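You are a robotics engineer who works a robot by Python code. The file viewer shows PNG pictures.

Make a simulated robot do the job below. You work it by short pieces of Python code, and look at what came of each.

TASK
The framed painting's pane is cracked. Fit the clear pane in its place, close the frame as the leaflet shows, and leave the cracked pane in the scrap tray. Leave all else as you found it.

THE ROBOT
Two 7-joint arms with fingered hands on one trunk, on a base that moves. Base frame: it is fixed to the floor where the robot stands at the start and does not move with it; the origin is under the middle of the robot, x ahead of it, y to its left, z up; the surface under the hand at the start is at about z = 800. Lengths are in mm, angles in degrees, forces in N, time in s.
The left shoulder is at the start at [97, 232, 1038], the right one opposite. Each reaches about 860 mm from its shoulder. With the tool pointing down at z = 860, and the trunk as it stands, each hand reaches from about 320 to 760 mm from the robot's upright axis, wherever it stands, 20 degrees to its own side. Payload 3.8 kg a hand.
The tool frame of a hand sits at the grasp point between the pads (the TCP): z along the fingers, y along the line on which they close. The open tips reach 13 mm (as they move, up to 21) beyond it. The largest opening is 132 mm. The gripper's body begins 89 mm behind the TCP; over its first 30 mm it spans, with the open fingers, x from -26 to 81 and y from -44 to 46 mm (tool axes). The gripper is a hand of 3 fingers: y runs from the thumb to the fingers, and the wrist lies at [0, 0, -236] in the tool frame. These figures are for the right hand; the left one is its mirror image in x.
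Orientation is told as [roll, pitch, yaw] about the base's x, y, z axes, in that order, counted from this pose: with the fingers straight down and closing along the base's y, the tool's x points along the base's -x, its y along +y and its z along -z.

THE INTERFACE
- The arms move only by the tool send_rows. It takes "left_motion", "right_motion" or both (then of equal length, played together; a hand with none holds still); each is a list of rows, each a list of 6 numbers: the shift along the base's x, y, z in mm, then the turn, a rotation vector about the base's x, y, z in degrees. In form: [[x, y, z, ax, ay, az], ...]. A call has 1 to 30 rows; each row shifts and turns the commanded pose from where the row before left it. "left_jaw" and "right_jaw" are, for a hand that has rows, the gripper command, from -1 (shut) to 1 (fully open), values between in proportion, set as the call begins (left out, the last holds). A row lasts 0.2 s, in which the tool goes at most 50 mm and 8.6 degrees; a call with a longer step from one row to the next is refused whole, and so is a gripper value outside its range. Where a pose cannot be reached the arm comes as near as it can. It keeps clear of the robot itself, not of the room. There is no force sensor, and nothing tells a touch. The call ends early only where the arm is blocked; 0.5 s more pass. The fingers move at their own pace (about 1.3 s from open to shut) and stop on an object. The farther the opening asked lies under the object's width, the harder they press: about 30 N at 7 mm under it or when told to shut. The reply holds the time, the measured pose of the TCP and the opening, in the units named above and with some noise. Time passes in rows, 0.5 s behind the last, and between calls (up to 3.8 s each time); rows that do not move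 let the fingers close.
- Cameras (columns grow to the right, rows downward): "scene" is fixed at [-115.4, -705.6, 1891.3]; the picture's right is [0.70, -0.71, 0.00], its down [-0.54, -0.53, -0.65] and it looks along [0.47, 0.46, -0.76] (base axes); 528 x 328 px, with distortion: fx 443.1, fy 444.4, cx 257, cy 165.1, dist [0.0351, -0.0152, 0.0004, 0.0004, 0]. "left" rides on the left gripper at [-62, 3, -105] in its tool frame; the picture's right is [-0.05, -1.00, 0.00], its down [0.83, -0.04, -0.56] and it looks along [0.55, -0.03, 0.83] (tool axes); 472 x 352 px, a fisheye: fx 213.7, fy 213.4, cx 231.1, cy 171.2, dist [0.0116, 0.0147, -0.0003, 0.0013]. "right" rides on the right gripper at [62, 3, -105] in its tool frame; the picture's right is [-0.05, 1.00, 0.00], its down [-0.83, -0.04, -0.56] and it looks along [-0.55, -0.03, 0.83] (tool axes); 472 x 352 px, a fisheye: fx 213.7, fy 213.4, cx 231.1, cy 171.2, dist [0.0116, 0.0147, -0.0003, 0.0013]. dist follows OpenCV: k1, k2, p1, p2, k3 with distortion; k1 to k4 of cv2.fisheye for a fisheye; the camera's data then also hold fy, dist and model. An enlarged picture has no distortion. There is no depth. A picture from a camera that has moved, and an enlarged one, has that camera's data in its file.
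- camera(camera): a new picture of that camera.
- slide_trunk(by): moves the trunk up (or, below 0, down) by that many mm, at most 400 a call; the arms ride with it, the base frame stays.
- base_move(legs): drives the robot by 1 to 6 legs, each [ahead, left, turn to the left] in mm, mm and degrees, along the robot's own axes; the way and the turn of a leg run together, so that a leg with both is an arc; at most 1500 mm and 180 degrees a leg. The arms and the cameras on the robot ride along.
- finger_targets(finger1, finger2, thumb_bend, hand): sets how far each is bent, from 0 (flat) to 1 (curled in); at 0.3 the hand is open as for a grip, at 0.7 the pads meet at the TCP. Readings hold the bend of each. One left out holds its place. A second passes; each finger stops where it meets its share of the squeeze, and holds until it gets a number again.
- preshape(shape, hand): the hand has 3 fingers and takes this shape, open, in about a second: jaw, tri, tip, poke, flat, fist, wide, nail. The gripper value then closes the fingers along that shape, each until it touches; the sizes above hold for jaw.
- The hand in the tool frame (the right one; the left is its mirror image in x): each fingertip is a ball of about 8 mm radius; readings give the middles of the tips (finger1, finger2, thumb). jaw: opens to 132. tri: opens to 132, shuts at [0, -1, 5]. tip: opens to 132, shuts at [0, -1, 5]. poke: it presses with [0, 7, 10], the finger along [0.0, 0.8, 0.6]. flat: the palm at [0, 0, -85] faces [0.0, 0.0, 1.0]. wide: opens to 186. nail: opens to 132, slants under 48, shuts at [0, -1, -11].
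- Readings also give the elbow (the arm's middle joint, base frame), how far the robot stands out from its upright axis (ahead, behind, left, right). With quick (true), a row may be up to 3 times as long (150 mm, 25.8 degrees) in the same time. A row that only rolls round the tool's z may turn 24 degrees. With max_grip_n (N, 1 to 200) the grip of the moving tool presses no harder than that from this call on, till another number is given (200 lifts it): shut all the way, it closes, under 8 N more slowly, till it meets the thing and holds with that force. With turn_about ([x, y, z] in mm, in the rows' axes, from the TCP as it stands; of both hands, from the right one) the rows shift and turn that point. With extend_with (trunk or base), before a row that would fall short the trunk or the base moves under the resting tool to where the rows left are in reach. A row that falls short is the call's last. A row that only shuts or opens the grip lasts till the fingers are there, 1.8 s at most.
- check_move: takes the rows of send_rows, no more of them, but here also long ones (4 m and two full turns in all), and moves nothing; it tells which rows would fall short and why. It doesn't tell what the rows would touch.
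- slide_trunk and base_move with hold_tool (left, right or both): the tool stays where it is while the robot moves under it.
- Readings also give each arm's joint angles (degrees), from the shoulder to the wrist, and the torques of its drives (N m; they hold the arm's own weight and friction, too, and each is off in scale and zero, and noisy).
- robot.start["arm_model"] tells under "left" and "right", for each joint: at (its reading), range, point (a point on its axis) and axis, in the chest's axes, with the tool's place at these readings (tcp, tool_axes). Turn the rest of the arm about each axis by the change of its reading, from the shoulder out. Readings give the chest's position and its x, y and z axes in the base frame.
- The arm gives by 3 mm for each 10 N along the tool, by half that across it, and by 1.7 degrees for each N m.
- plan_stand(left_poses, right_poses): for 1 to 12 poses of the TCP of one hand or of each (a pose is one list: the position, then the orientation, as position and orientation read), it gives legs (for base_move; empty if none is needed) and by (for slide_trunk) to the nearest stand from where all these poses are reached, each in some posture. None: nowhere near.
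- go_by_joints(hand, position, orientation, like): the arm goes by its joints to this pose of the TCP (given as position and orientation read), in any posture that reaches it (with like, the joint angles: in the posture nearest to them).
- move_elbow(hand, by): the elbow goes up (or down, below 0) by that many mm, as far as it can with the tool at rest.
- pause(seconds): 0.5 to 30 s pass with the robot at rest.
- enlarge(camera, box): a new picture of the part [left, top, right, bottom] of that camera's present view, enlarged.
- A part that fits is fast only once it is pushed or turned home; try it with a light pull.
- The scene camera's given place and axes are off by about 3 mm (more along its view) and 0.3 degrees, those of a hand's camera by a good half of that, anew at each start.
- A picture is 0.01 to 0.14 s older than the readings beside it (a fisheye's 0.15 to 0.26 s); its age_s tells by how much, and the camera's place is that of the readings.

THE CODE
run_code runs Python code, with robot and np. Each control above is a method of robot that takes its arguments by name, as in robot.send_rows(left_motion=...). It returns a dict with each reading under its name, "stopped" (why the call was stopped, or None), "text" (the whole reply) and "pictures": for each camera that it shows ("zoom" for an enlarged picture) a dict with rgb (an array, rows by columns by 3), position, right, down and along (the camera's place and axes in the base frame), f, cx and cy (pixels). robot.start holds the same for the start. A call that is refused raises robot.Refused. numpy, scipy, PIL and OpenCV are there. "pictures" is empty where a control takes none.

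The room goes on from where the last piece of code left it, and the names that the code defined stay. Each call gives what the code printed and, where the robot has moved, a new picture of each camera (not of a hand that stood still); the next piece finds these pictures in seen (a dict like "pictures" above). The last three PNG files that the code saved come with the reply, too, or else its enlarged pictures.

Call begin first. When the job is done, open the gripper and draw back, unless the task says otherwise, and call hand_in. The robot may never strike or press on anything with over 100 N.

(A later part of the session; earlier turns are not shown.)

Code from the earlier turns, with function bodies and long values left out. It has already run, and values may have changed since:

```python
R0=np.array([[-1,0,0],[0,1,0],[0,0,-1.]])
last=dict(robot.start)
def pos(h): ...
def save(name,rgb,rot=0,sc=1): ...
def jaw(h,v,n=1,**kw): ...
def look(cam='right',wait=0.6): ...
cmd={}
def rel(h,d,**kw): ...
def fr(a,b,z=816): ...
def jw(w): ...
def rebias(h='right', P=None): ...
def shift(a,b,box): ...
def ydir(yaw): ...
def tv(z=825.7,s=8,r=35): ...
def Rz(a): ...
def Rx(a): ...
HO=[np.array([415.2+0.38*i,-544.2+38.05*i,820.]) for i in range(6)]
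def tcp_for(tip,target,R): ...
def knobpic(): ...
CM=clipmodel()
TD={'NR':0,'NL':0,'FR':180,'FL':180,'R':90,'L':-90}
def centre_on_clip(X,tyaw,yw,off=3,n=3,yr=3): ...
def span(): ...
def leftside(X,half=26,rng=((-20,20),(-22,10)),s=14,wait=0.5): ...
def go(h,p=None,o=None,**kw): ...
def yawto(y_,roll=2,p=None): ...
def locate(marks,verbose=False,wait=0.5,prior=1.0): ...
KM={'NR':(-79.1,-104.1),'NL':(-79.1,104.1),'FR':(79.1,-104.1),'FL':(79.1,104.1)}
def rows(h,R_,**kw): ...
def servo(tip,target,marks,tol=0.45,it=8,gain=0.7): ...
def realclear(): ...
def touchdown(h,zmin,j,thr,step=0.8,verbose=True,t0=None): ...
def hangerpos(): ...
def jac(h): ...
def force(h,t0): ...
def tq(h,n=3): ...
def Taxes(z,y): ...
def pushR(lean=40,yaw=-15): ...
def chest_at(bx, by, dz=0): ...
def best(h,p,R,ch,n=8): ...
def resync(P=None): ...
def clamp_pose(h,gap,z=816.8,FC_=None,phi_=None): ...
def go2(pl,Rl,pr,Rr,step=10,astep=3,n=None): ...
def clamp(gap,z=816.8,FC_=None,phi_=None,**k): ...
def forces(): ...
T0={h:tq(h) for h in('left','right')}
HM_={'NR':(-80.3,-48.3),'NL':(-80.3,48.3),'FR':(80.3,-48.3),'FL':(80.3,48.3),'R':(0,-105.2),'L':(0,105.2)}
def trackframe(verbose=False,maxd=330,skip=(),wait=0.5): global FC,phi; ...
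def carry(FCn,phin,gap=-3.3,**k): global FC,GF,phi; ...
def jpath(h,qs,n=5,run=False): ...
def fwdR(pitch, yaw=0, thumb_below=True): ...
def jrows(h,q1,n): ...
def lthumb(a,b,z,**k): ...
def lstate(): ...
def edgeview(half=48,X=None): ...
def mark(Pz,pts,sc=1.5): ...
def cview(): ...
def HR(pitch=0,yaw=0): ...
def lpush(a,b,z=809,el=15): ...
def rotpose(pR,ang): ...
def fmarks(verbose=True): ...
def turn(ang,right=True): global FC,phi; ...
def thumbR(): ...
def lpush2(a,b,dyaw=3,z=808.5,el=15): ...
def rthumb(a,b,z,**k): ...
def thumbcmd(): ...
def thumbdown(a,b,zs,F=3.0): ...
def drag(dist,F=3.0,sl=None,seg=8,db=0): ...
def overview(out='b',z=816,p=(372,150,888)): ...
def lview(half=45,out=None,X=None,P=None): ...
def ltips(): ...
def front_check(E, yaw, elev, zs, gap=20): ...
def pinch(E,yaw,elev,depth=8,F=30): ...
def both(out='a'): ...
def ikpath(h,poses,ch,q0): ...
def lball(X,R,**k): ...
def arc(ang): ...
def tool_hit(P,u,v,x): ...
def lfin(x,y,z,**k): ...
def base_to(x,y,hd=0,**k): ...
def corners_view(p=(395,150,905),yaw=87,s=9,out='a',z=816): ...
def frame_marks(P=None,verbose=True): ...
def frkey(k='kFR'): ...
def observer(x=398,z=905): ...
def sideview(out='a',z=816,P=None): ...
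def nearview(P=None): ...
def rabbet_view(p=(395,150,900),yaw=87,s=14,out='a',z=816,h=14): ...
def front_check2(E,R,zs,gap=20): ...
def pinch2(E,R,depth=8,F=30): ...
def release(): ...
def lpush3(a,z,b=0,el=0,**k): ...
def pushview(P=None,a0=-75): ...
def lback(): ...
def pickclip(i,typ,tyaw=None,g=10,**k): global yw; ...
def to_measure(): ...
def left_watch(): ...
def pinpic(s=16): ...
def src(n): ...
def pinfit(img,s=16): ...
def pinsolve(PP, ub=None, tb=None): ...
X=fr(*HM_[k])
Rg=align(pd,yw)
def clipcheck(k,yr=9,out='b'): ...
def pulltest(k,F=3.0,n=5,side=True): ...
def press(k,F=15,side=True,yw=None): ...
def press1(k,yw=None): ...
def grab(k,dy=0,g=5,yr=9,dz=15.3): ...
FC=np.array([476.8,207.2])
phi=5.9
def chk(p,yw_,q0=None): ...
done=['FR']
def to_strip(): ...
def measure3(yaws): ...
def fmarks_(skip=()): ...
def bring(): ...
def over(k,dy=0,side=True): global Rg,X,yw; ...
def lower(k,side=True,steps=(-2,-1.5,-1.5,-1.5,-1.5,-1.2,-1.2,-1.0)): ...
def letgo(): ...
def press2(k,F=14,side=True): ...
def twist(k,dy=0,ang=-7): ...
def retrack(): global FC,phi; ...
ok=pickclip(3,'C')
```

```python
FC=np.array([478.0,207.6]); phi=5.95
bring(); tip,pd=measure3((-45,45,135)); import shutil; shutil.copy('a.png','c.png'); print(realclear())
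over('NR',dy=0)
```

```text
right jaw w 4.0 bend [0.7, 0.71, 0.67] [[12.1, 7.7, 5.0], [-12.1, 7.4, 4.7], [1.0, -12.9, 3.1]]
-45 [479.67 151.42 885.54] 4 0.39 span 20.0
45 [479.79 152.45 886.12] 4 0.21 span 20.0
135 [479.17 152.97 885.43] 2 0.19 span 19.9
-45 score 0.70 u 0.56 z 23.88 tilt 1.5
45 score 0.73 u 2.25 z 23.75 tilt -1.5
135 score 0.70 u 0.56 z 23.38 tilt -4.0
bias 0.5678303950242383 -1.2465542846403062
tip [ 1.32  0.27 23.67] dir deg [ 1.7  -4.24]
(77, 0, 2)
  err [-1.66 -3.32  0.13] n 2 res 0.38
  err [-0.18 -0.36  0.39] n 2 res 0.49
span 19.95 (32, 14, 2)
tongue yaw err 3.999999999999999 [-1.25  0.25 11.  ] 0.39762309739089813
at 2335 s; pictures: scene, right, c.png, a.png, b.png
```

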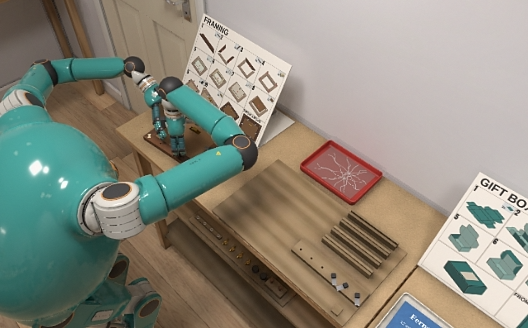

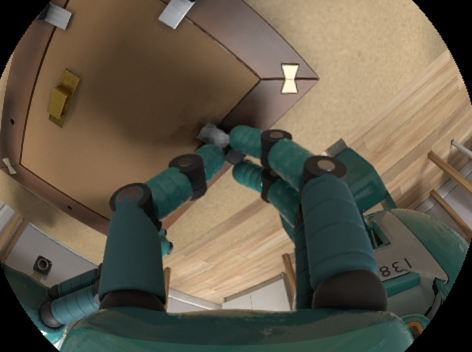

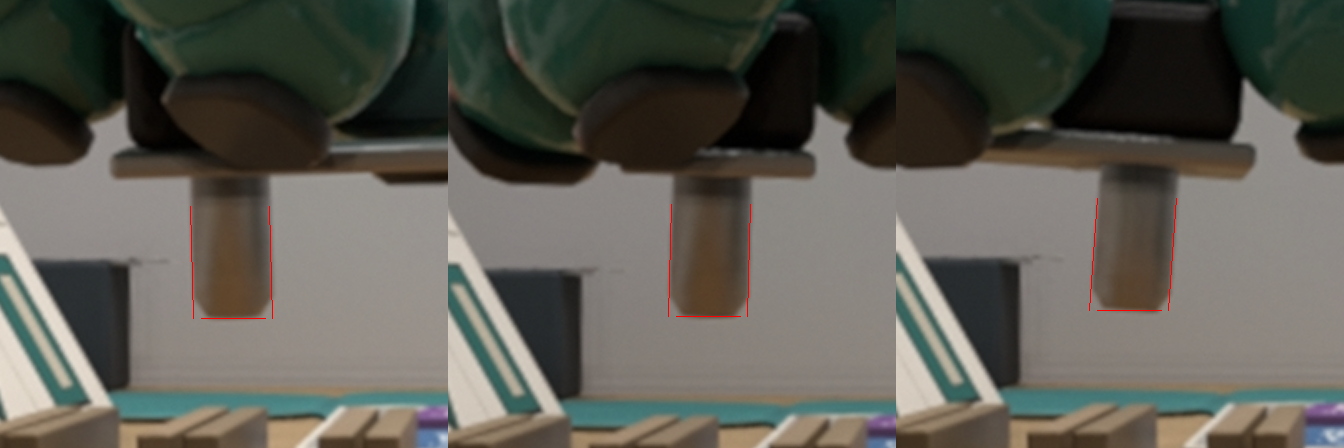

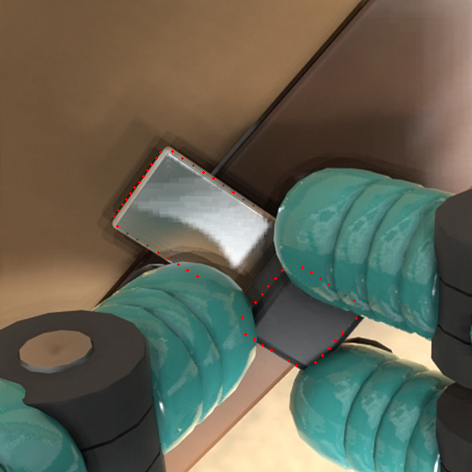

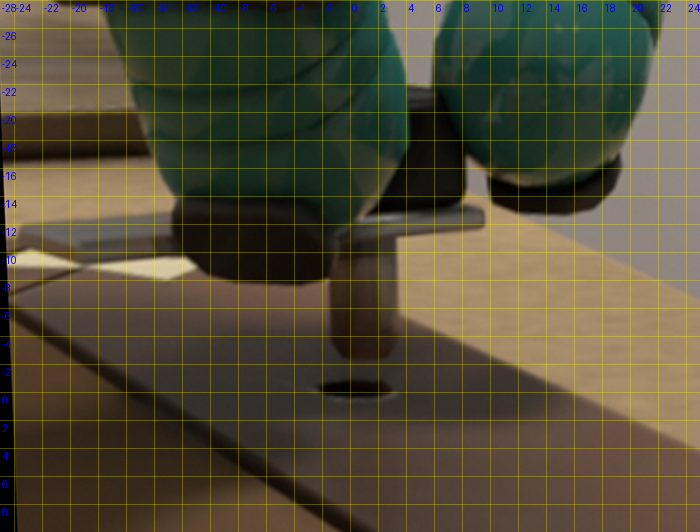

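```python
def turnpin(ang,shift_=(0,0,0)):
    global Rg
    p,R=cmd['right']; t=p+R@R0@tip; Rg=Rz(ang)@R
    go('right',tcp_for(tip,t+np.array(shift_,float),Rg),Rg,n=3)
turnpin(-3.5)
err=servo(tip,X+[0.45,-0.15,3],fmarks_(skip=('NR',)),tol=0.35)
save('b',leftside(X,half=18,rng=((-16,16),(-16,6)),s=24,wait=0)); print(span())
```

```text
err [ 0.48 -1.9   0.2 ] n 3 res 2.08
  err [ 0.54  0.35 -0.58] n 2 res 0.50
  err [ 0.55  0.17 -0.12] n 2 res 0.51
  err [-0.63  0.08  0.44] n 2 res 0.29
  err [ 0.53 -0.28  0.19] n 2 res 0.20
  err [ 0.67 -0.32 -0.16] n 2 res 0.13
  err [-0.29  0.71  0.14] n 2 res 0.48
  err [-0.25  0.67 -0.32] n 2 res 0.44
19.95
at 2348 s; pictures: scene, right, b.png
```

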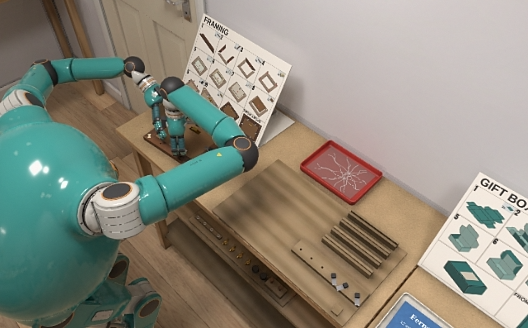

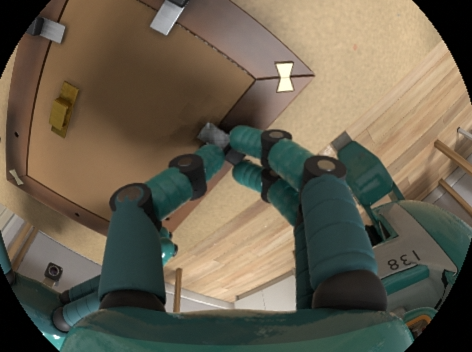

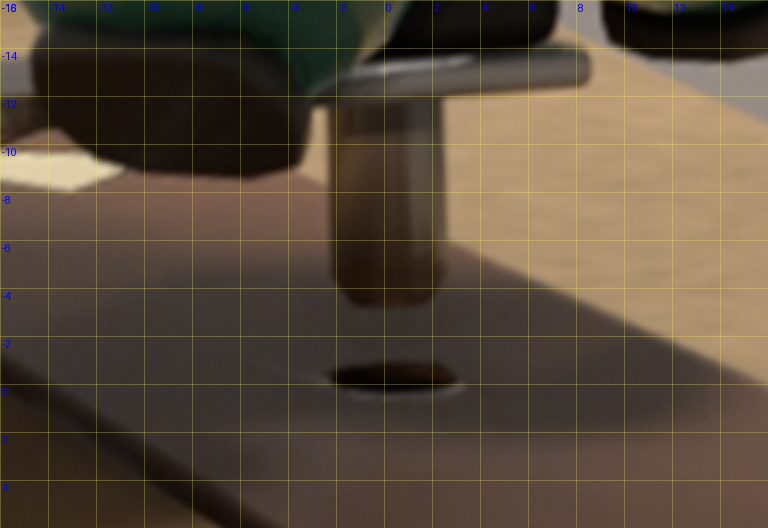

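```python
rel('right',[-0.2,0.45,0],n=1)
depth=lower('NR')
```

```text
d -1.0 [405.  153.6 841.1] [-0.   0.  -0.2] [0.1 0.1]
 d 0.5 [405.  152.9 838.8] [0.  0.  0.1] [0.1 0.1]
 d 2.0 [405.5 153.1 837. ] [ 0.1  0.6 -0.3] [-0.8 -0.1]
 d 3.5 [405.2 152.1 835.3] [-0.   0.4 -0.2] [-1.4 -0.3]
 d 5.0 [405.  153.3 834. ] [ 0.   0.2 -0.2] [ 55.2 138.8]
tip rel hole [ 0.19  0.15 -5.8 ] 3
at 2356 s; pictures: scene, right, a.png
```

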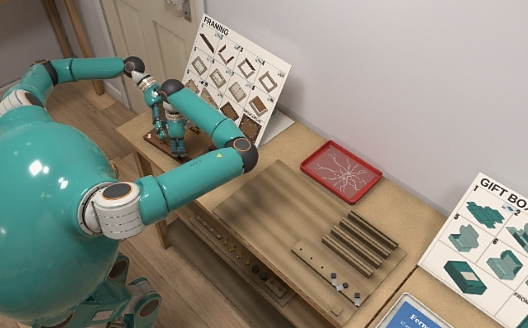

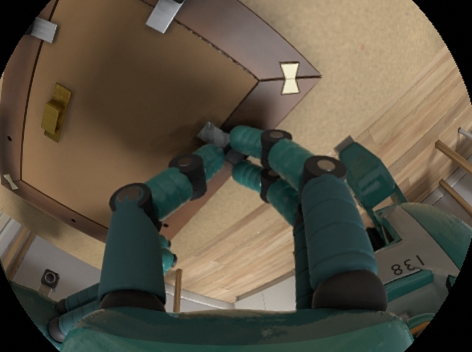

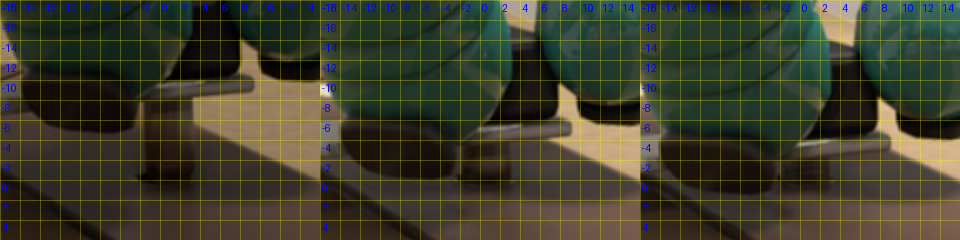

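```python
depth=lower('NR',steps=(-1.2,-1.0))
shutil.copy('a.png','c.png')
letgo(); e=clipcheck('NR')
rebias(); press1('NR')
save('a',leftside(X,half=24,rng=((-26,26),(-30,6)),s=14,wait=0.5)); print(pos('right'),realclear())
```

```text
d -1.8 [404.3 153.  833.8] [ 0.  -0.2  0.1] [-0.2  0.3]
 d -0.8 [405.2 152.2 832. ] [ 0.  -0.3 -0.1] [-0.3  0.4]
tip rel hole [ 0.28 -0.   -7.73] 3
NR clip at [-1.  -0.5  0. ] yaw err -6.0 score 0.41
clip [ 0.5  -0.75  0.  ] yaw err -6.0 0.42401113854665917
[389.1 131.6 845.9] (44, 14, 2)
at 2369 s; pictures: scene, right, c.png, b.png, a.png
```

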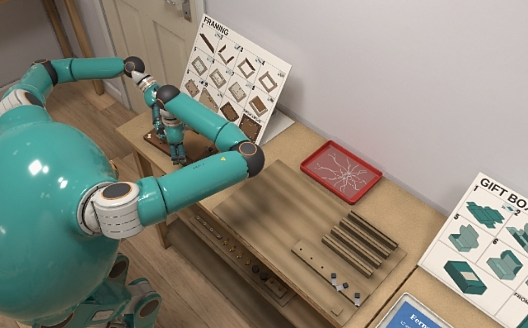

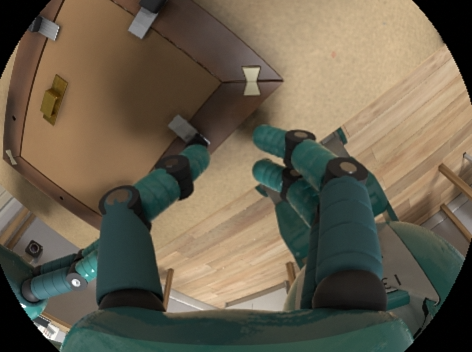

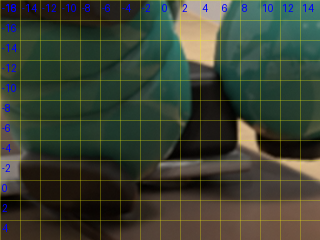

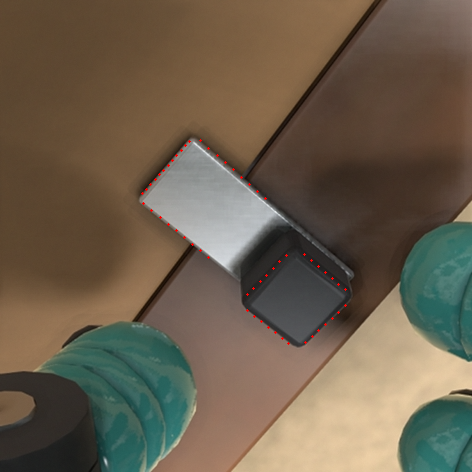

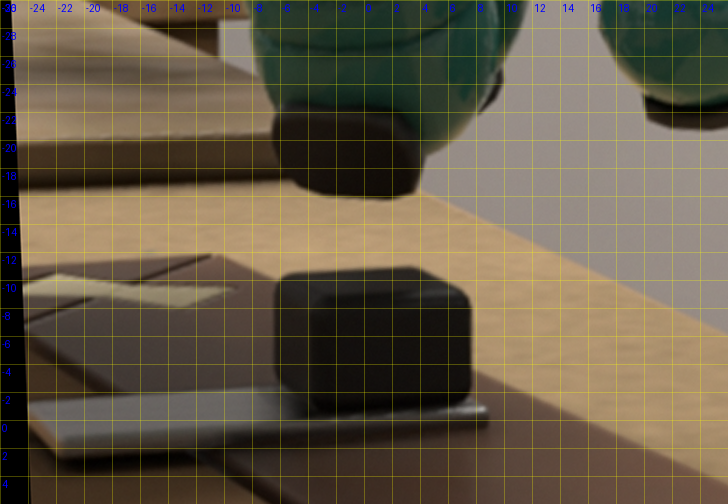

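```python
rel('right',[0,0,3],n=1); e=twist('NR',dy=-6,ang=5)
```

```text
clip [402.64 150.49 816.  ] -0.0 score 0.43 err [-0.34 -0.23  0.  ] z 840.7
shut [403.6 150.9 831.3] span 21.9
21.9
NR clip at [-0.75 -2.    0.  ] yaw err 2.0 score 0.44
at 2382 s; pictures: scene, right, a.png, b.png
```

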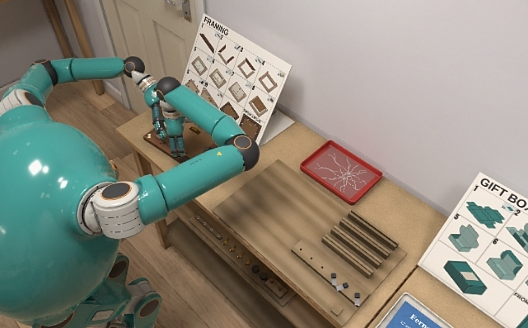

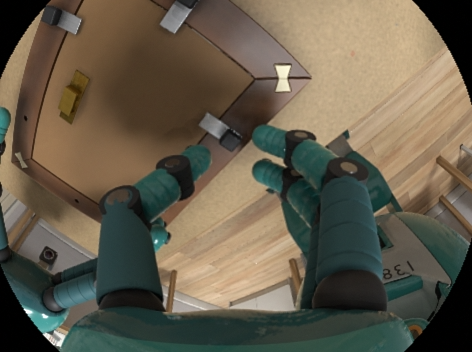

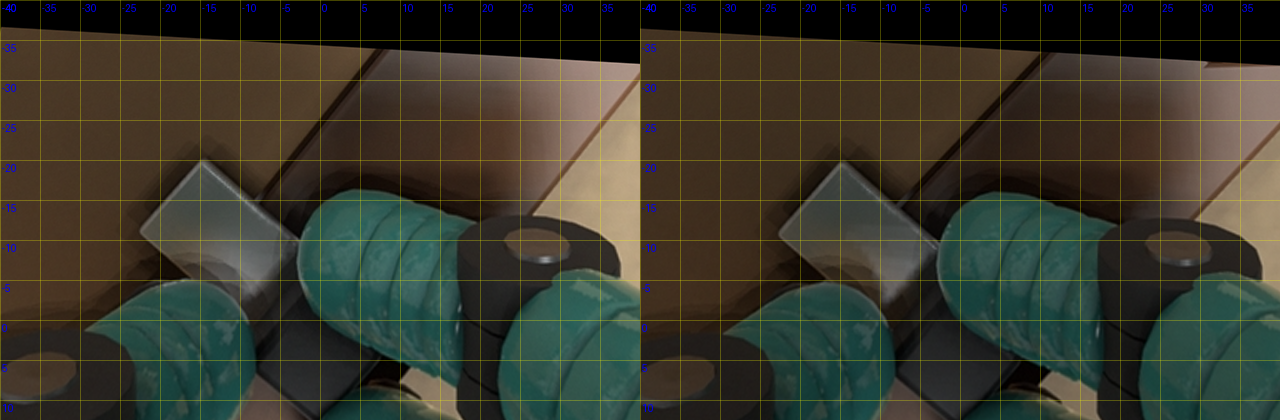

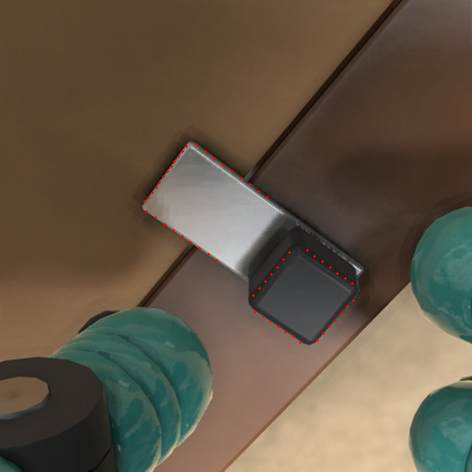

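```python
rebias(); press1('NR'); print(pos('right'))
press2('NR'); rebias(); twist('NR',dy=2)
```

```text
clip [-0.75 -2.5   0.  ] yaw err 2.0 0.4301070730344395
[388.3 130.5 848.3]
  839.8 [388.1 129.  840.4] [ 0.  -0.1  0. ]
  838.2 [388.6 129.4 839.9] [-0.2 -0.3 -3.2]
  836.6 [389.4 129.7 840.3] [-0.3 -0.5 -4.6]
  835.0 [389.7 130.2 840.7] [-0.4 -0.1 -7.1]
  833.4 [389.6 130.  840.3] [ 0.1  0.9 -8.7]
  831.8 [389.2 129.6 840.4] [ -0.8   1.  -12. ]
  830.2 [387.8 130.3 839.3] [ -0.4   1.5 -14.7]
  clip [402.39 151.99 816.  ] 8.0 score 0.45 err [ 0.63 -0.39  0.  ] z 840.4
  clip [402.39 151.24 816.  ] 8.0 score 0.43 err [ 0.58 -0.05  0.  ] z 840.0
shut [404.9 151.7 830.3] span 23.1
22.450000000000003
NR clip at [ 0.25 -1.25  0.  ] yaw err 2.0 score 0.44
at 2413 s; pictures: scene, right, c.png, a.png, b.png
```

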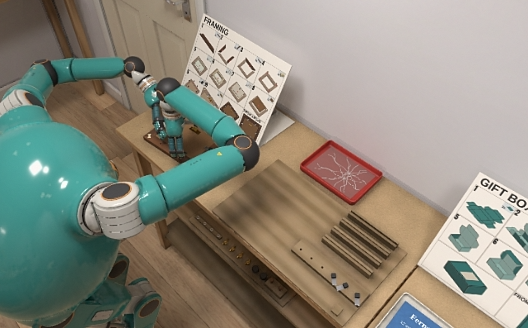

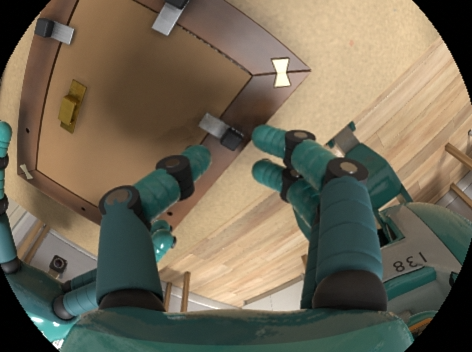

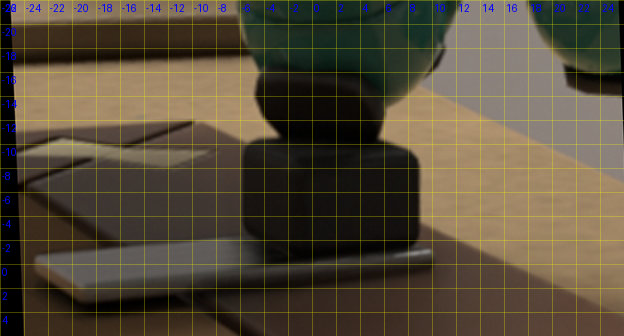

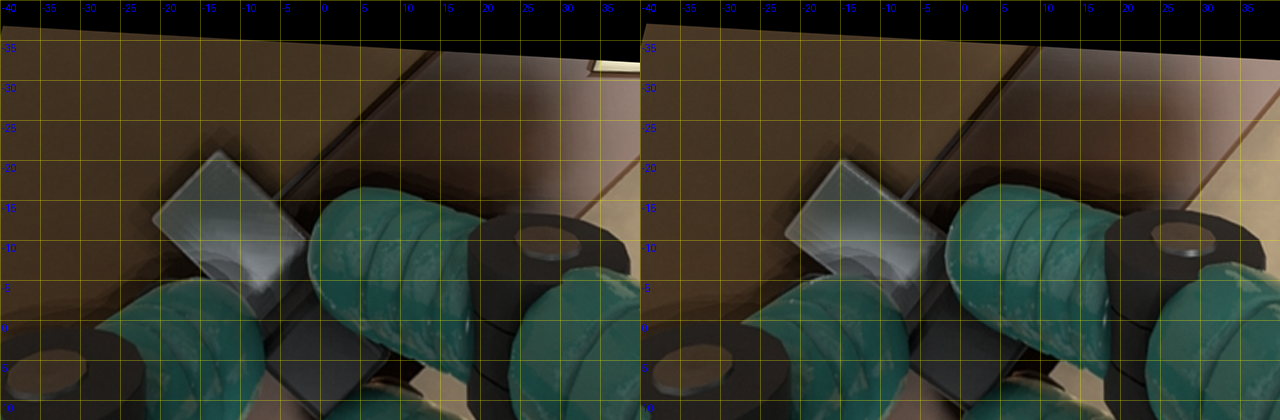

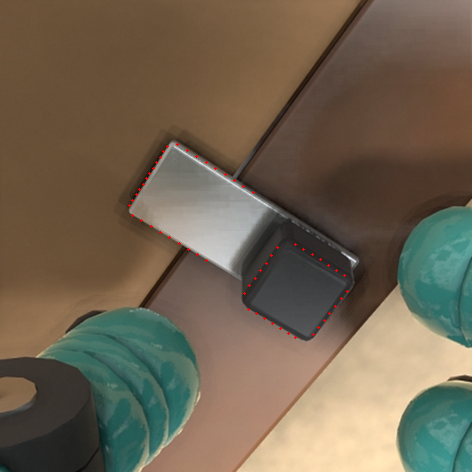

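```python
done.append('NR')
rel('right',[0,0,35],step=12)
go('left',[475,300,866],[0,56,93.5],step=15); go('left',[475,390,858],[0,56,93.5],step=15); print(last['left_joint angles'],last['left_elbow'])
yawto(87,2,p=[420,150,905])
P=corners_view(); frame_marks(P)
```

```text
[40.7, 78.1, -12.6, 100.3, 129.2, -68.3, -161.8] [180.8, 686.2, 984.4]
frame [477.63 206.79] 5.98 n 5 res [0.6 0.6 0.5 0.2 1. ]
{'NL': [-80.5, 48.1], 'R': [-1.7, -109.2], 'L': [0.3, 106.2], 'kNR': [-79.4, -104.7], 'kNL': [-79.1, 104.6], 'kFR': [79.5, -104.3]}
at 2421 s; pictures: scene, right, left, a.png
```

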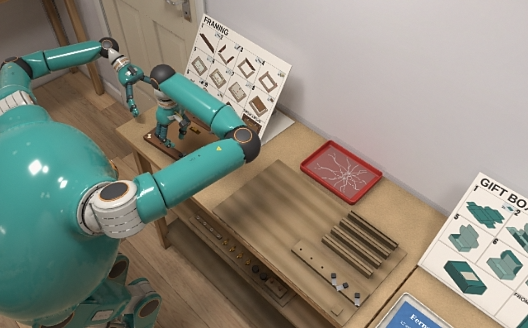

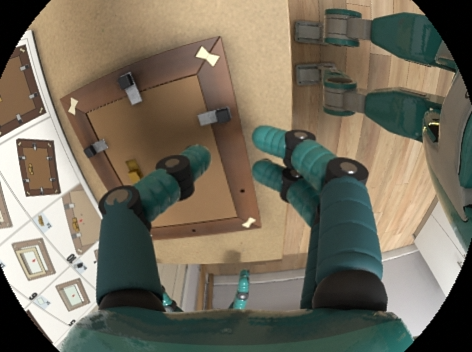

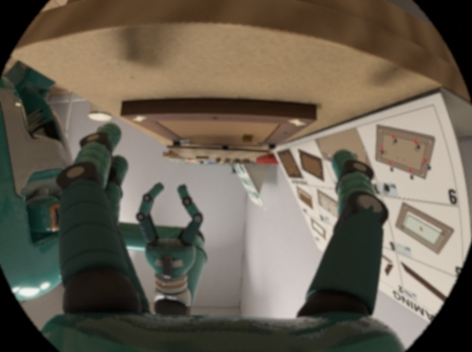

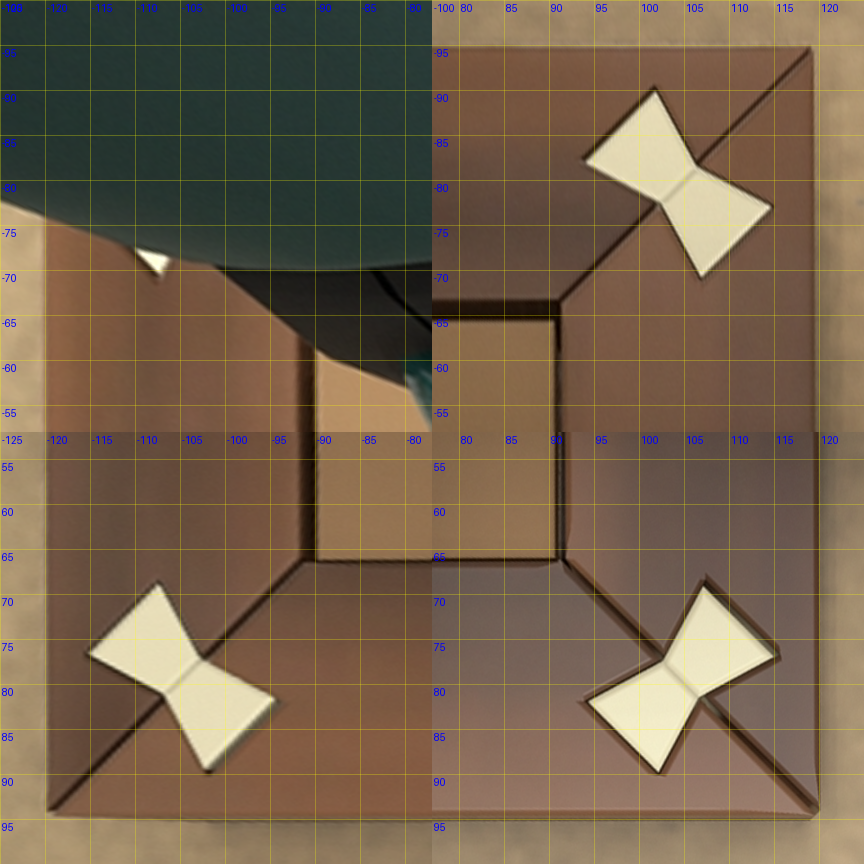

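```python
FC=np.array([477.8,207.0]); phi=5.97
to_strip(); rebias(); go('right',[420,-450,880],step=25)
ok=pickclip(1,'C'); print(ok)
```

```text
clip [ 416.08 -506.4   820.  ] 150.0 score 0.40 err [ 0.65 -0.06  0.  ] z 841.3
  clip [ 416.08 -507.4   820.  ] 150.0 score 0.39 err [-0.82 -0.31  0.  ] z 841.7
  clip [ 414.58 -506.4   820.  ] 150.0 score 0.40 err [-0.05 -0.07  0.  ] z 842.9
down [ 416.6 -505.   834.1] [-0.19  0.76 -0.12 -0.03 -0.06  0.    0.  ]
shut [ 416.7 -504.9  834.2] [-0.39 -1.6  -0.57  0.   -0.03 -0.07 -0.07] [[11.5, 12.1, 5.7], [-11.9, 13.2, 4.6], [0.3, -19.3, 4.0]] span 31.9
pull [ 418.8 -505.8  838.2] [ 0.43 -0.03  0.13  0.26 -0.03  0.02  0.04] [[12.7, 6.2, 4.7], [-12.1, 4.6, 5.1], [-0.2, -17.1, 4.5]] span 22.5
True
at 2439 s; pictures: scene, right, b.png, a.png
```

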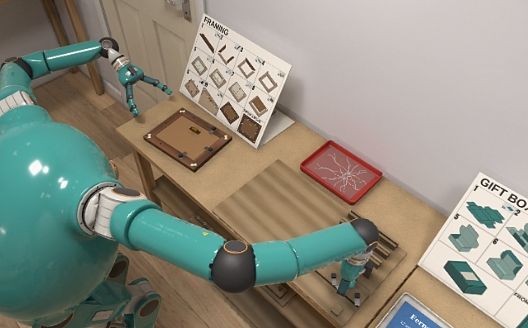

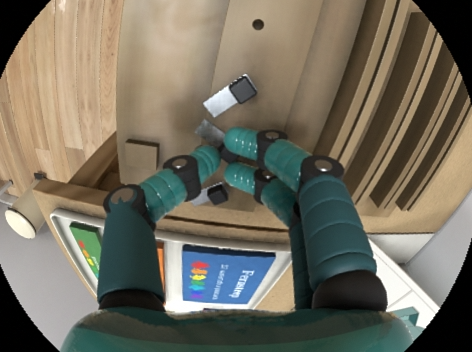

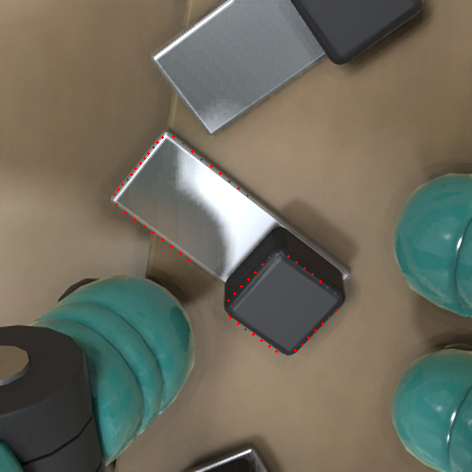

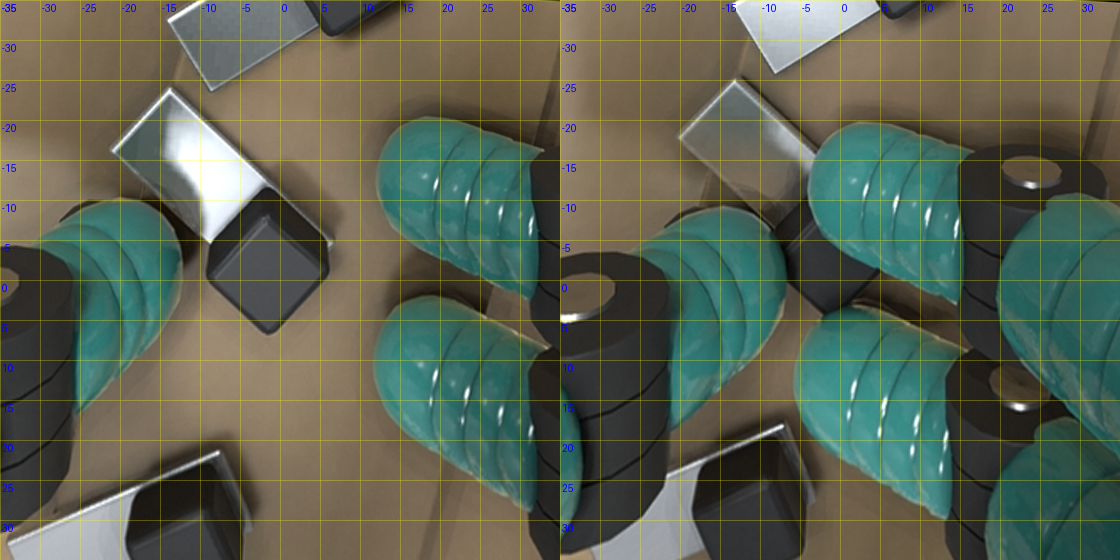

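```python
def lightgrip(X,tyaw,yw,g=10,zs=816,yr=9,roll=2,off=-1,dz=14.6):
    Rg=Rz(yw)@Rx(roll)
    go('right',np.r_[X[:2],zs+23]-off*ydir(yw),Rg,step=10)
    if not centre_on_clip(np.r_[X[:2],zs],tyaw,yw,off=off,yr=yr): return False
    t0=np.array(last['right_joint torques']); rel('right',[0,0,zs+dz-cmd['right'][0][2]],step=3); look(); print('down',pos('right'),np.array(last['right_joint torques'])-t0); i1=tv(zs+9.6)
    jaw('right',-1,max_grip_n=g); look(wait=0.5)
    for j in range(3):
        if span()<24: break
        look(wait=0.5)
    print('shut',pos('right'),np.array(last['right_joint torques'])-t0,last['right_fingertips'],'span %.1f'%span())
    rel('right',[0,0,5],n=2); print('pull',pos('right'),np.array(last['right_joint torques'])-t0,last['right_fingertips'],'span %.1f'%span())
    look(); i2=tv(zs+13.6); save('a',np.hstack([i1,i2])); return 17<span()<24
jaw('right',jw(24)); look(wait=0.5); rel('right',[0,0,6],n=2)
ok=lightgrip(HO[1].copy(),150,-75,zs=820,yr=9); print(ok)
```

```text
clip [ 416.08 -507.15  820.  ] 151.5 score 0.39 err [0.52 0.86 0.  ] z 841.2
  clip [ 414.08 -507.9   820.  ] 150.0 score 0.40 err [-0.22 -0.64  0.  ] z 842.3
  clip [ 414.08 -507.9   820.  ] 150.0 score 0.41 err [-0.19 -0.63  0.  ] z 842.3
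down [ 417.5 -505.5  834.3] [-0.01  0.19  0.03  0.06  0.    0.   -0.02]
shut [ 416.8 -505.3  833.2] [ 0.34 -0.62  0.42  0.54  0.07  0.83  0.  ] [[12.2, 4.9, 4.1], [-11.7, 5.4, 4.0], [-0.5, -18.8, 3.9]] span 24.0
pull [ 416.9 -504.9  838.2] [ 0.13  0.69  0.06  0.18  0.01  0.11 -0.03] [[12.9, 4.1, 3.7], [-11.7, 5.4, 4.0], [-0.3, -16.1, 3.1]] span 20.9
True
at 2450 s; pictures: scene, b.png, a.png
```

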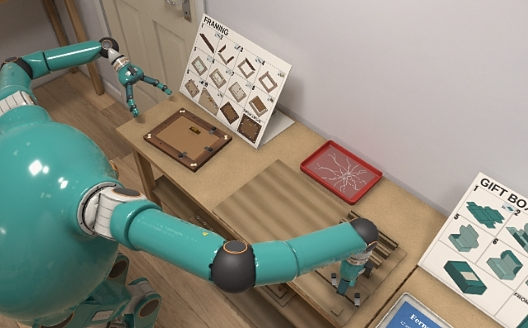

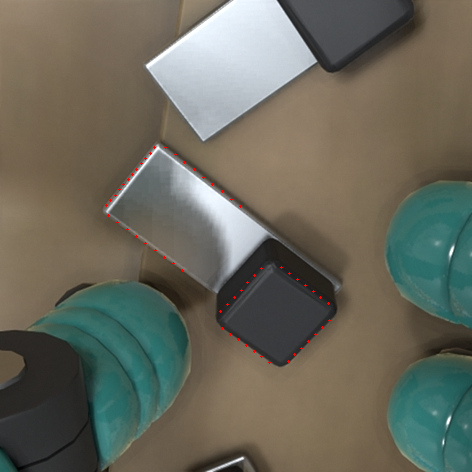

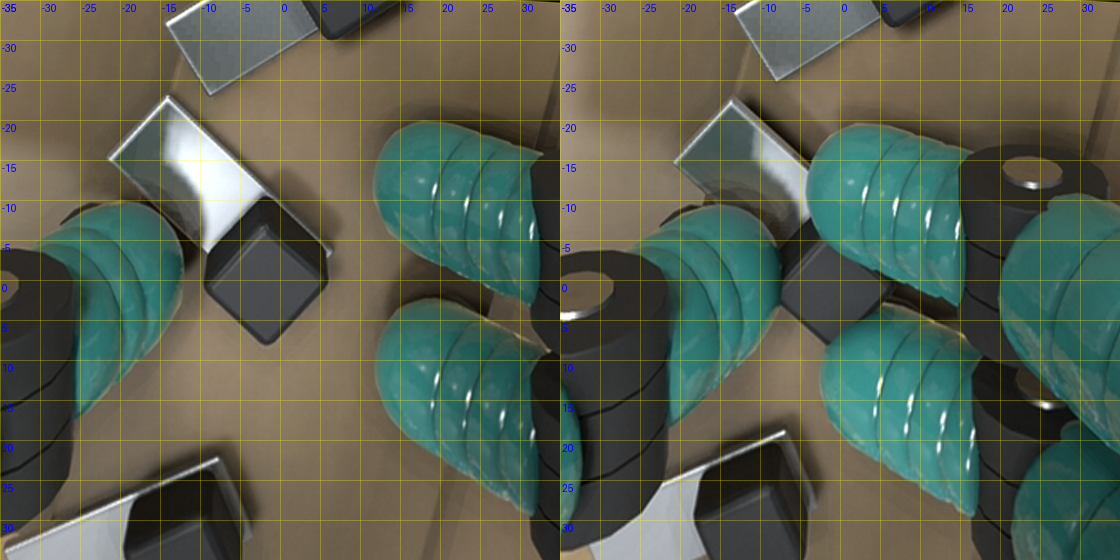

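```python
def measure3(yaws,p=(472,265,886)):
    PP=[]
    for y_ in yaws:
        yawto(y_,2,p=list(p)); r=pinpic(); PP.append((y_,)+r); print(y_,r[1],r[4],round(r[5],2),'span %.1f'%span())
    return pinsolve(PP)
bring(); go('right',[470,130,888],step=30); tip,pd=measure3((-45,45,135)); shutil.copy('a.png','c.png'); print(realclear())
over('NL',dy=0)
```

```text
right jaw w 8.3 bend [0.72, 0.71, 0.65] [[12.9, 4.1, 3.7], [-11.7, 5.4, 4.0], [-0.3, -16.1, 3.1]]
-45 [473.01 266.1  885.29] 6 0.4 span 19.4
45 [473.18 265.79 884.63] 4 0.6 span 19.4
135 [472.88 265.46 884.23] 3 0.27 span 19.6
-45 score 0.69 u 2.06 z 20.75 tilt 0.0
45 score 0.69 u 1.81 z 20.88 tilt 6.0
135 score 0.69 u 0.31 z 21.00 tilt -0.5
bias 1.1609910912884178 -0.3297818766505424
tip [ 1.11 -0.93 20.88] dir deg [4.92 2.12]
(103, 0, 2)
  err [-0.77 -0.93  2.16] n 1 res 0.06
  err [-0.12  2.27 -1.12] n 1 res 0.05
  err [ 0.61  0.16 -0.77] n 1 res 0.06
  err [-0.47 -1.21 -0.08] n 1 res 0.07
  err [-0.18  0.24 -0.69] n 1 res 0.05
span 18.9 (82, 14, 2)
tongue yaw err 1.0 [-0.75  0.5  11.  ] 0.3890986800811799
at 2475 s; pictures: scene, right, c.png, a.png, b.png
```

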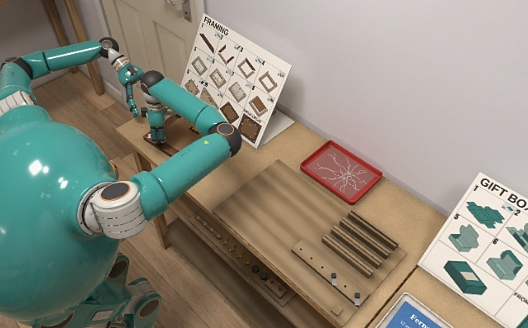

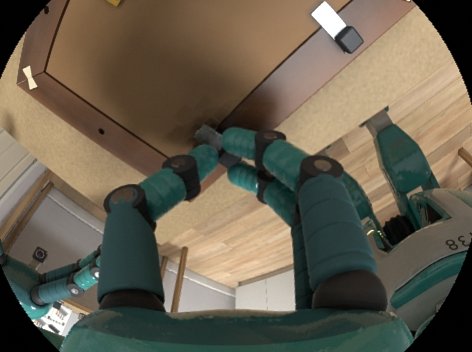

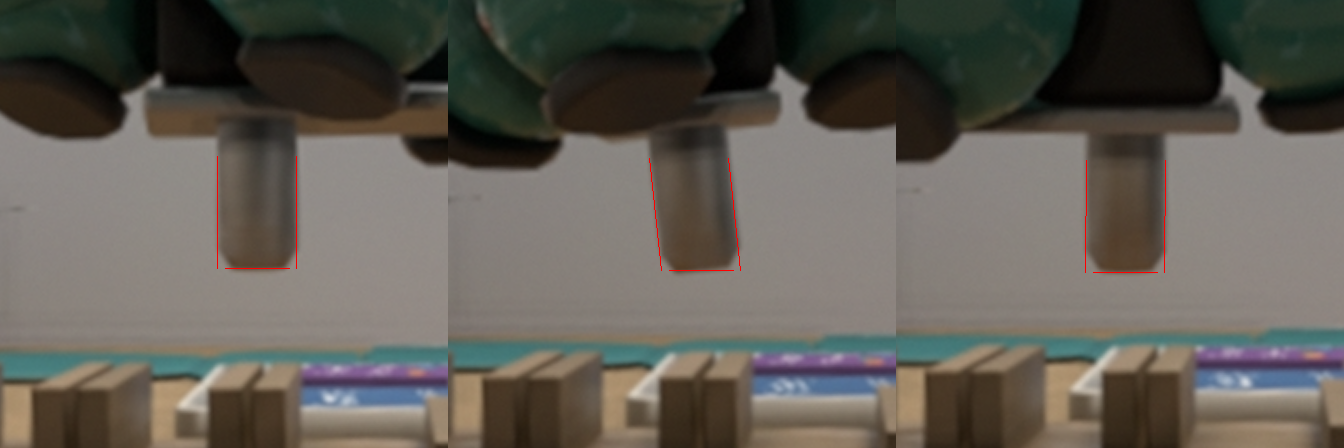

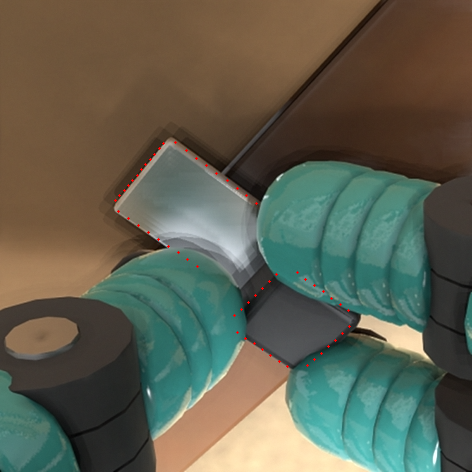

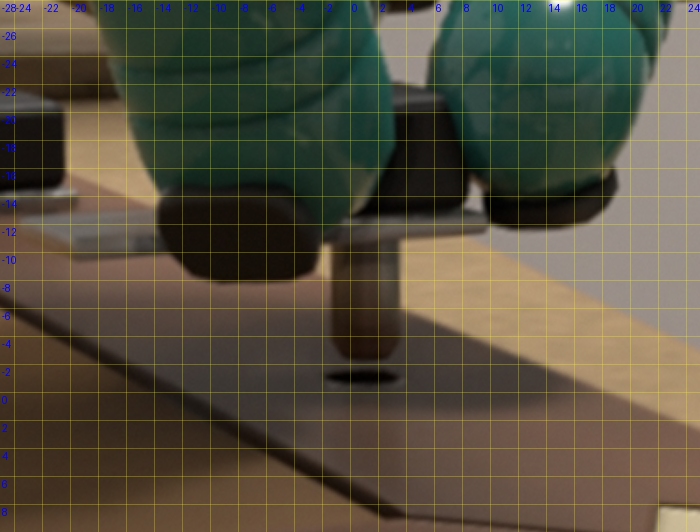

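```python
CYAW={'FR':5,'R':2,'NR':2}
def fmarks_(skip=()):
    return [(fr(*m),'fhole') for k,m in HM_.items() if k not in skip and k not in done]+[(fr(*m),'key') for m in KM.values()]+[(fr(*HM_[k]),(CM,phi+TD[k]+CYAW[k])) for k in done if k not in skip]
for j in range(2):
    O,Tm,n,e=locate(fmarks_(skip=('NL',)),verbose=True); print(O+Tm@tip-X,n,e)
print(span())
```

```text
fhole [466.86 311.63 816.  ] [-1.2 -0.4  0. ] 5.44
key [388.3  302.31 816.  ] [ 14.83 -12.67   0.  ] 0.03
edge [402.96 150.61 816.  ] [-1.5 -2.   0. ] 0.42
[0.31 1.15 2.37] 2 0.19745874159502969
fhole [466.86 311.63 816.  ] [-1.2 -0.4  0. ] 5.44
key [388.3  302.31 816.  ] [ 16.83 -10.17   0.  ] 0.03
edge [402.96 150.61 816.  ] [-1.5 -2.   0. ] 0.41
[0.32 1.16 2.47] 2 0.19744481559590826
18.9
at 2476 s; pictures: scene, 5184_zoom.png, 5185_zoom.png, 5186_zoom.png
```

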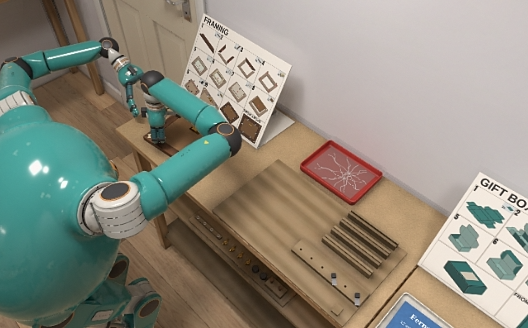

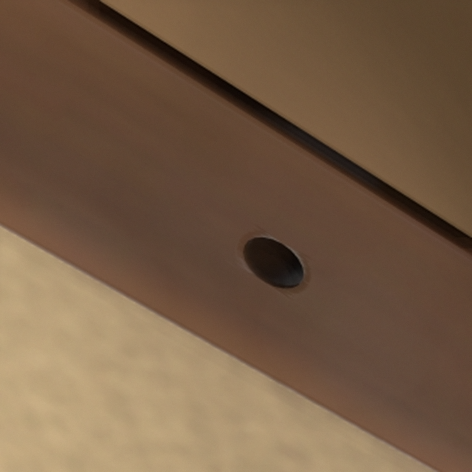

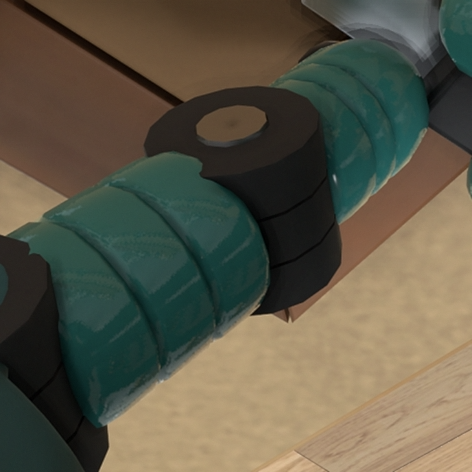

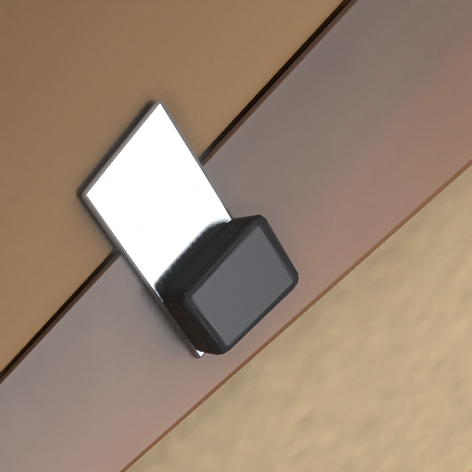

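```python
tip[2]=22.0
err=servo(tip,X+[0,0,3],fmarks_(skip=('NL',)),tol=0.5)
save('b',leftside(X,half=18,rng=((-16,16),(-16,6)),s=24,wait=0)); print(span())
def lower(k,side=True,steps=(-2,-1.5,-1.5,-1.5,-1.5,-1.2,-1.2,-1.0)):
    T0['right']=tq('right',3); k0=knobpic(); ims=[]; d=-3
    for j,dz in enumerate(steps):
        rel('right',[0,0,dz],n=2); d-=dz; tq('right',1); f=force('right',T0['right']); sh=shift(k0,knobpic(),(170,170,330,300)); print(' d %.1f'%d,pos('right'),f.round(1),sh.round(1))
        stop=-f[2]>1.2 or 14<np.linalg.norm(sh)<60
        if side and (j%2==1 or stop): ims.append(leftside(X,half=18,rng=((-16,16),(-18,6)),s=10,wait=0))
        if stop: break
    if side: save('a',np.hstack(ims))
    O,Tm,n,e=locate(fmarks_(skip=(k,))); t=O+Tm@tip-X; print('tip rel hole',t,n); return t[2]
if np.hypot(*err[:2])<0.8: depth=lower('NL')
```

```text
err [-0.26 -1.24  1.65] n 2 res 0.20
  err [-0.13 -1.27  0.8 ] n 2 res 0.24
  err [ 0.05 -0.02  1.17] n 2 res 0.09
19.0
 d -1.0 [395.  243.6 838. ] [-0.   0.   0.1] [0.1 0. ]
 d 0.5 [393.6 244.9 837.4] [-0.1 -0.7 -1.6] [-1.7  2.1]
tip rel hole [ 0.58  0.53 -1.25] 2
at 2484 s; pictures: scene, b.png, a.png
```

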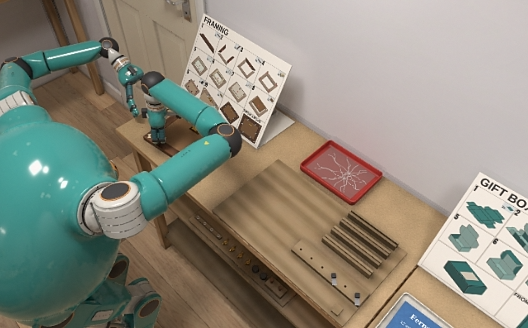

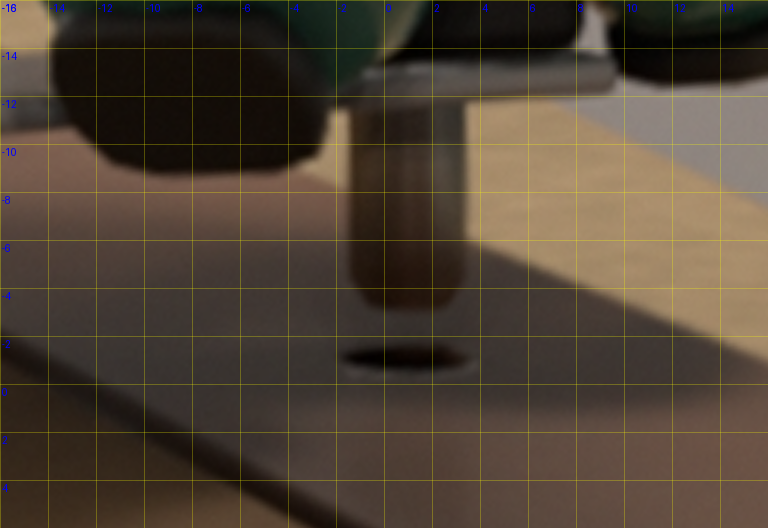

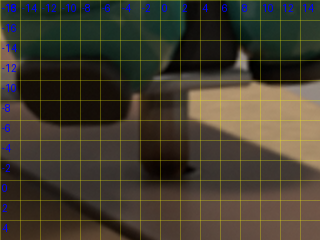

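```python
rel('right',[-0.7,-0.6,0.3],n=2); tq('right',1); print(force('right',T0['right']).round(1))
O,Tm,n,e=locate(fmarks_(skip=('NL',))); print(O+Tm@tip-X)
depth=lower('NL',steps=(-1.2,-1.2,-1.5,-1.5,-1.2,-1.0))
```

```text
[-0.2  0.2 -0.2]
[-0.79 -0.9  -1.52]
 d -1.8 [392.  243.8 835.2] [-0.3 -0.   0.1] [2.2 1. ]
 d -0.6 [391.5 242.7 834.3] [-0.1 -0.   0.1] [8.6 3.1]
 d 0.9 [391.9 242.1 834.1] [-0.1 -0.1 -0.1] [16.4  5.3]
tip rel hole [-0.43 -0.74 -4.78] 2
at 2491 s; pictures: scene, right, a.png
```

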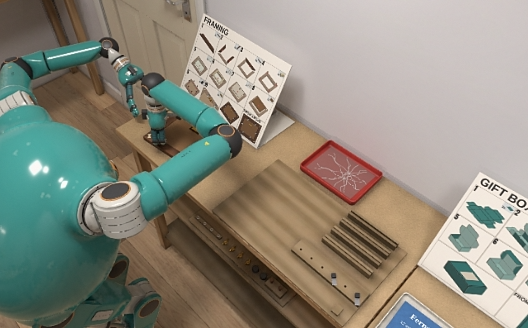

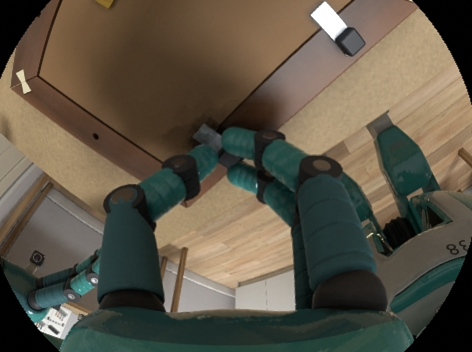

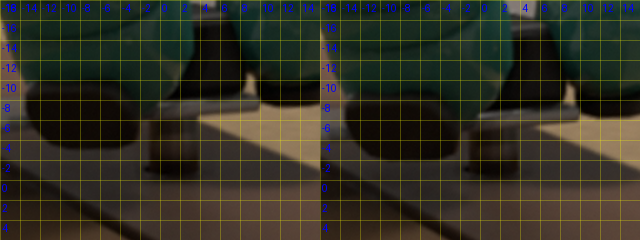

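```python
rel('right',[0.3,0.5,0],n=2)
O,Tm,n,e=locate(fmarks_(skip=('NL',))); print(O+Tm@tip-X, span())
save('b',leftside(X,half=18,rng=((-20,20),(-20,6)),s=20,wait=0))
depth=lower('NL',steps=(-1.0,-1.0,-1.0))
```

```text
[ 0.29 -0.26 -4.59] 19.05
 d -2.0 [392.7 244.8 832.9] [-0.1 -0.2 -0.2] [-0.1  0.1]
 d -1.0 [393.2 243.2 832. ] [-0.3  0.2 -0.3] [ 2.3 -3.3]
 d 0.0 [393.3 243.3 829.6] [-0.1 -0.1 -0.2] [ 2.  -3.9]
tip rel hole [-0.34 -0.59 -8.05] 2
at 2498 s; pictures: scene, right, b.png, a.png
```

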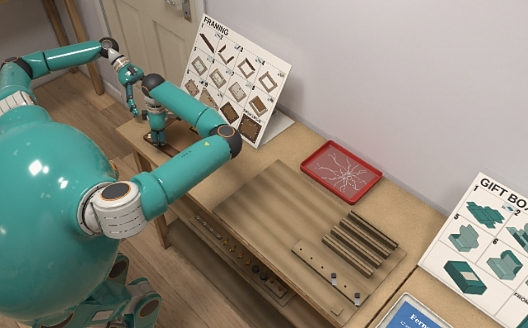

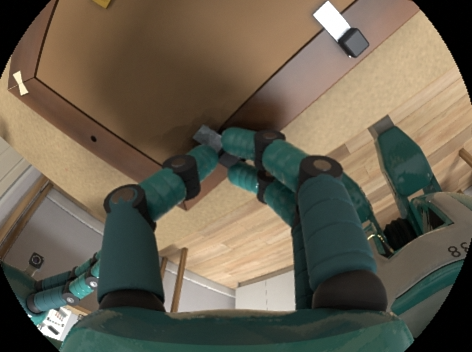

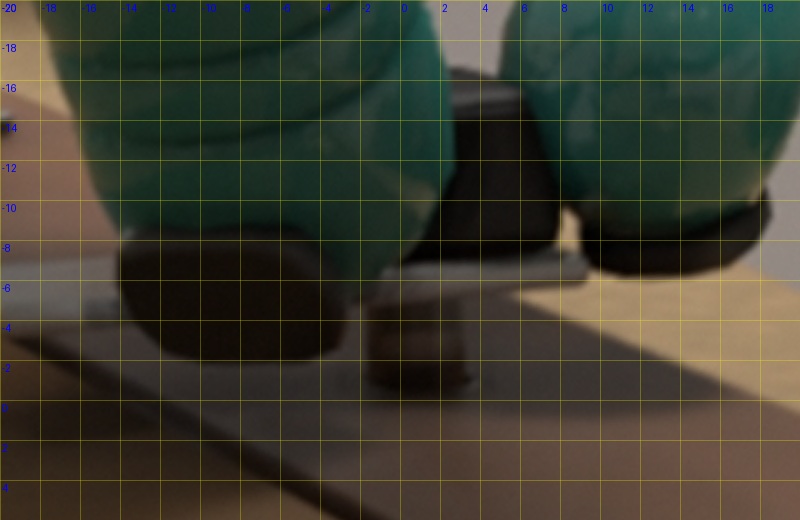

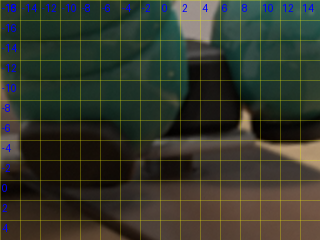

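```python
letgo(); e=clipcheck('NL',yr=12)
save('a',leftside(X,half=22,rng=((-28,16),(-16,8)),s=18,wait=0))
```

```text
NL clip at [-1.25 -2.    0.  ] yaw err 6.0 score 0.44
at 2503 s; pictures: scene, right, b.png, a.png
```

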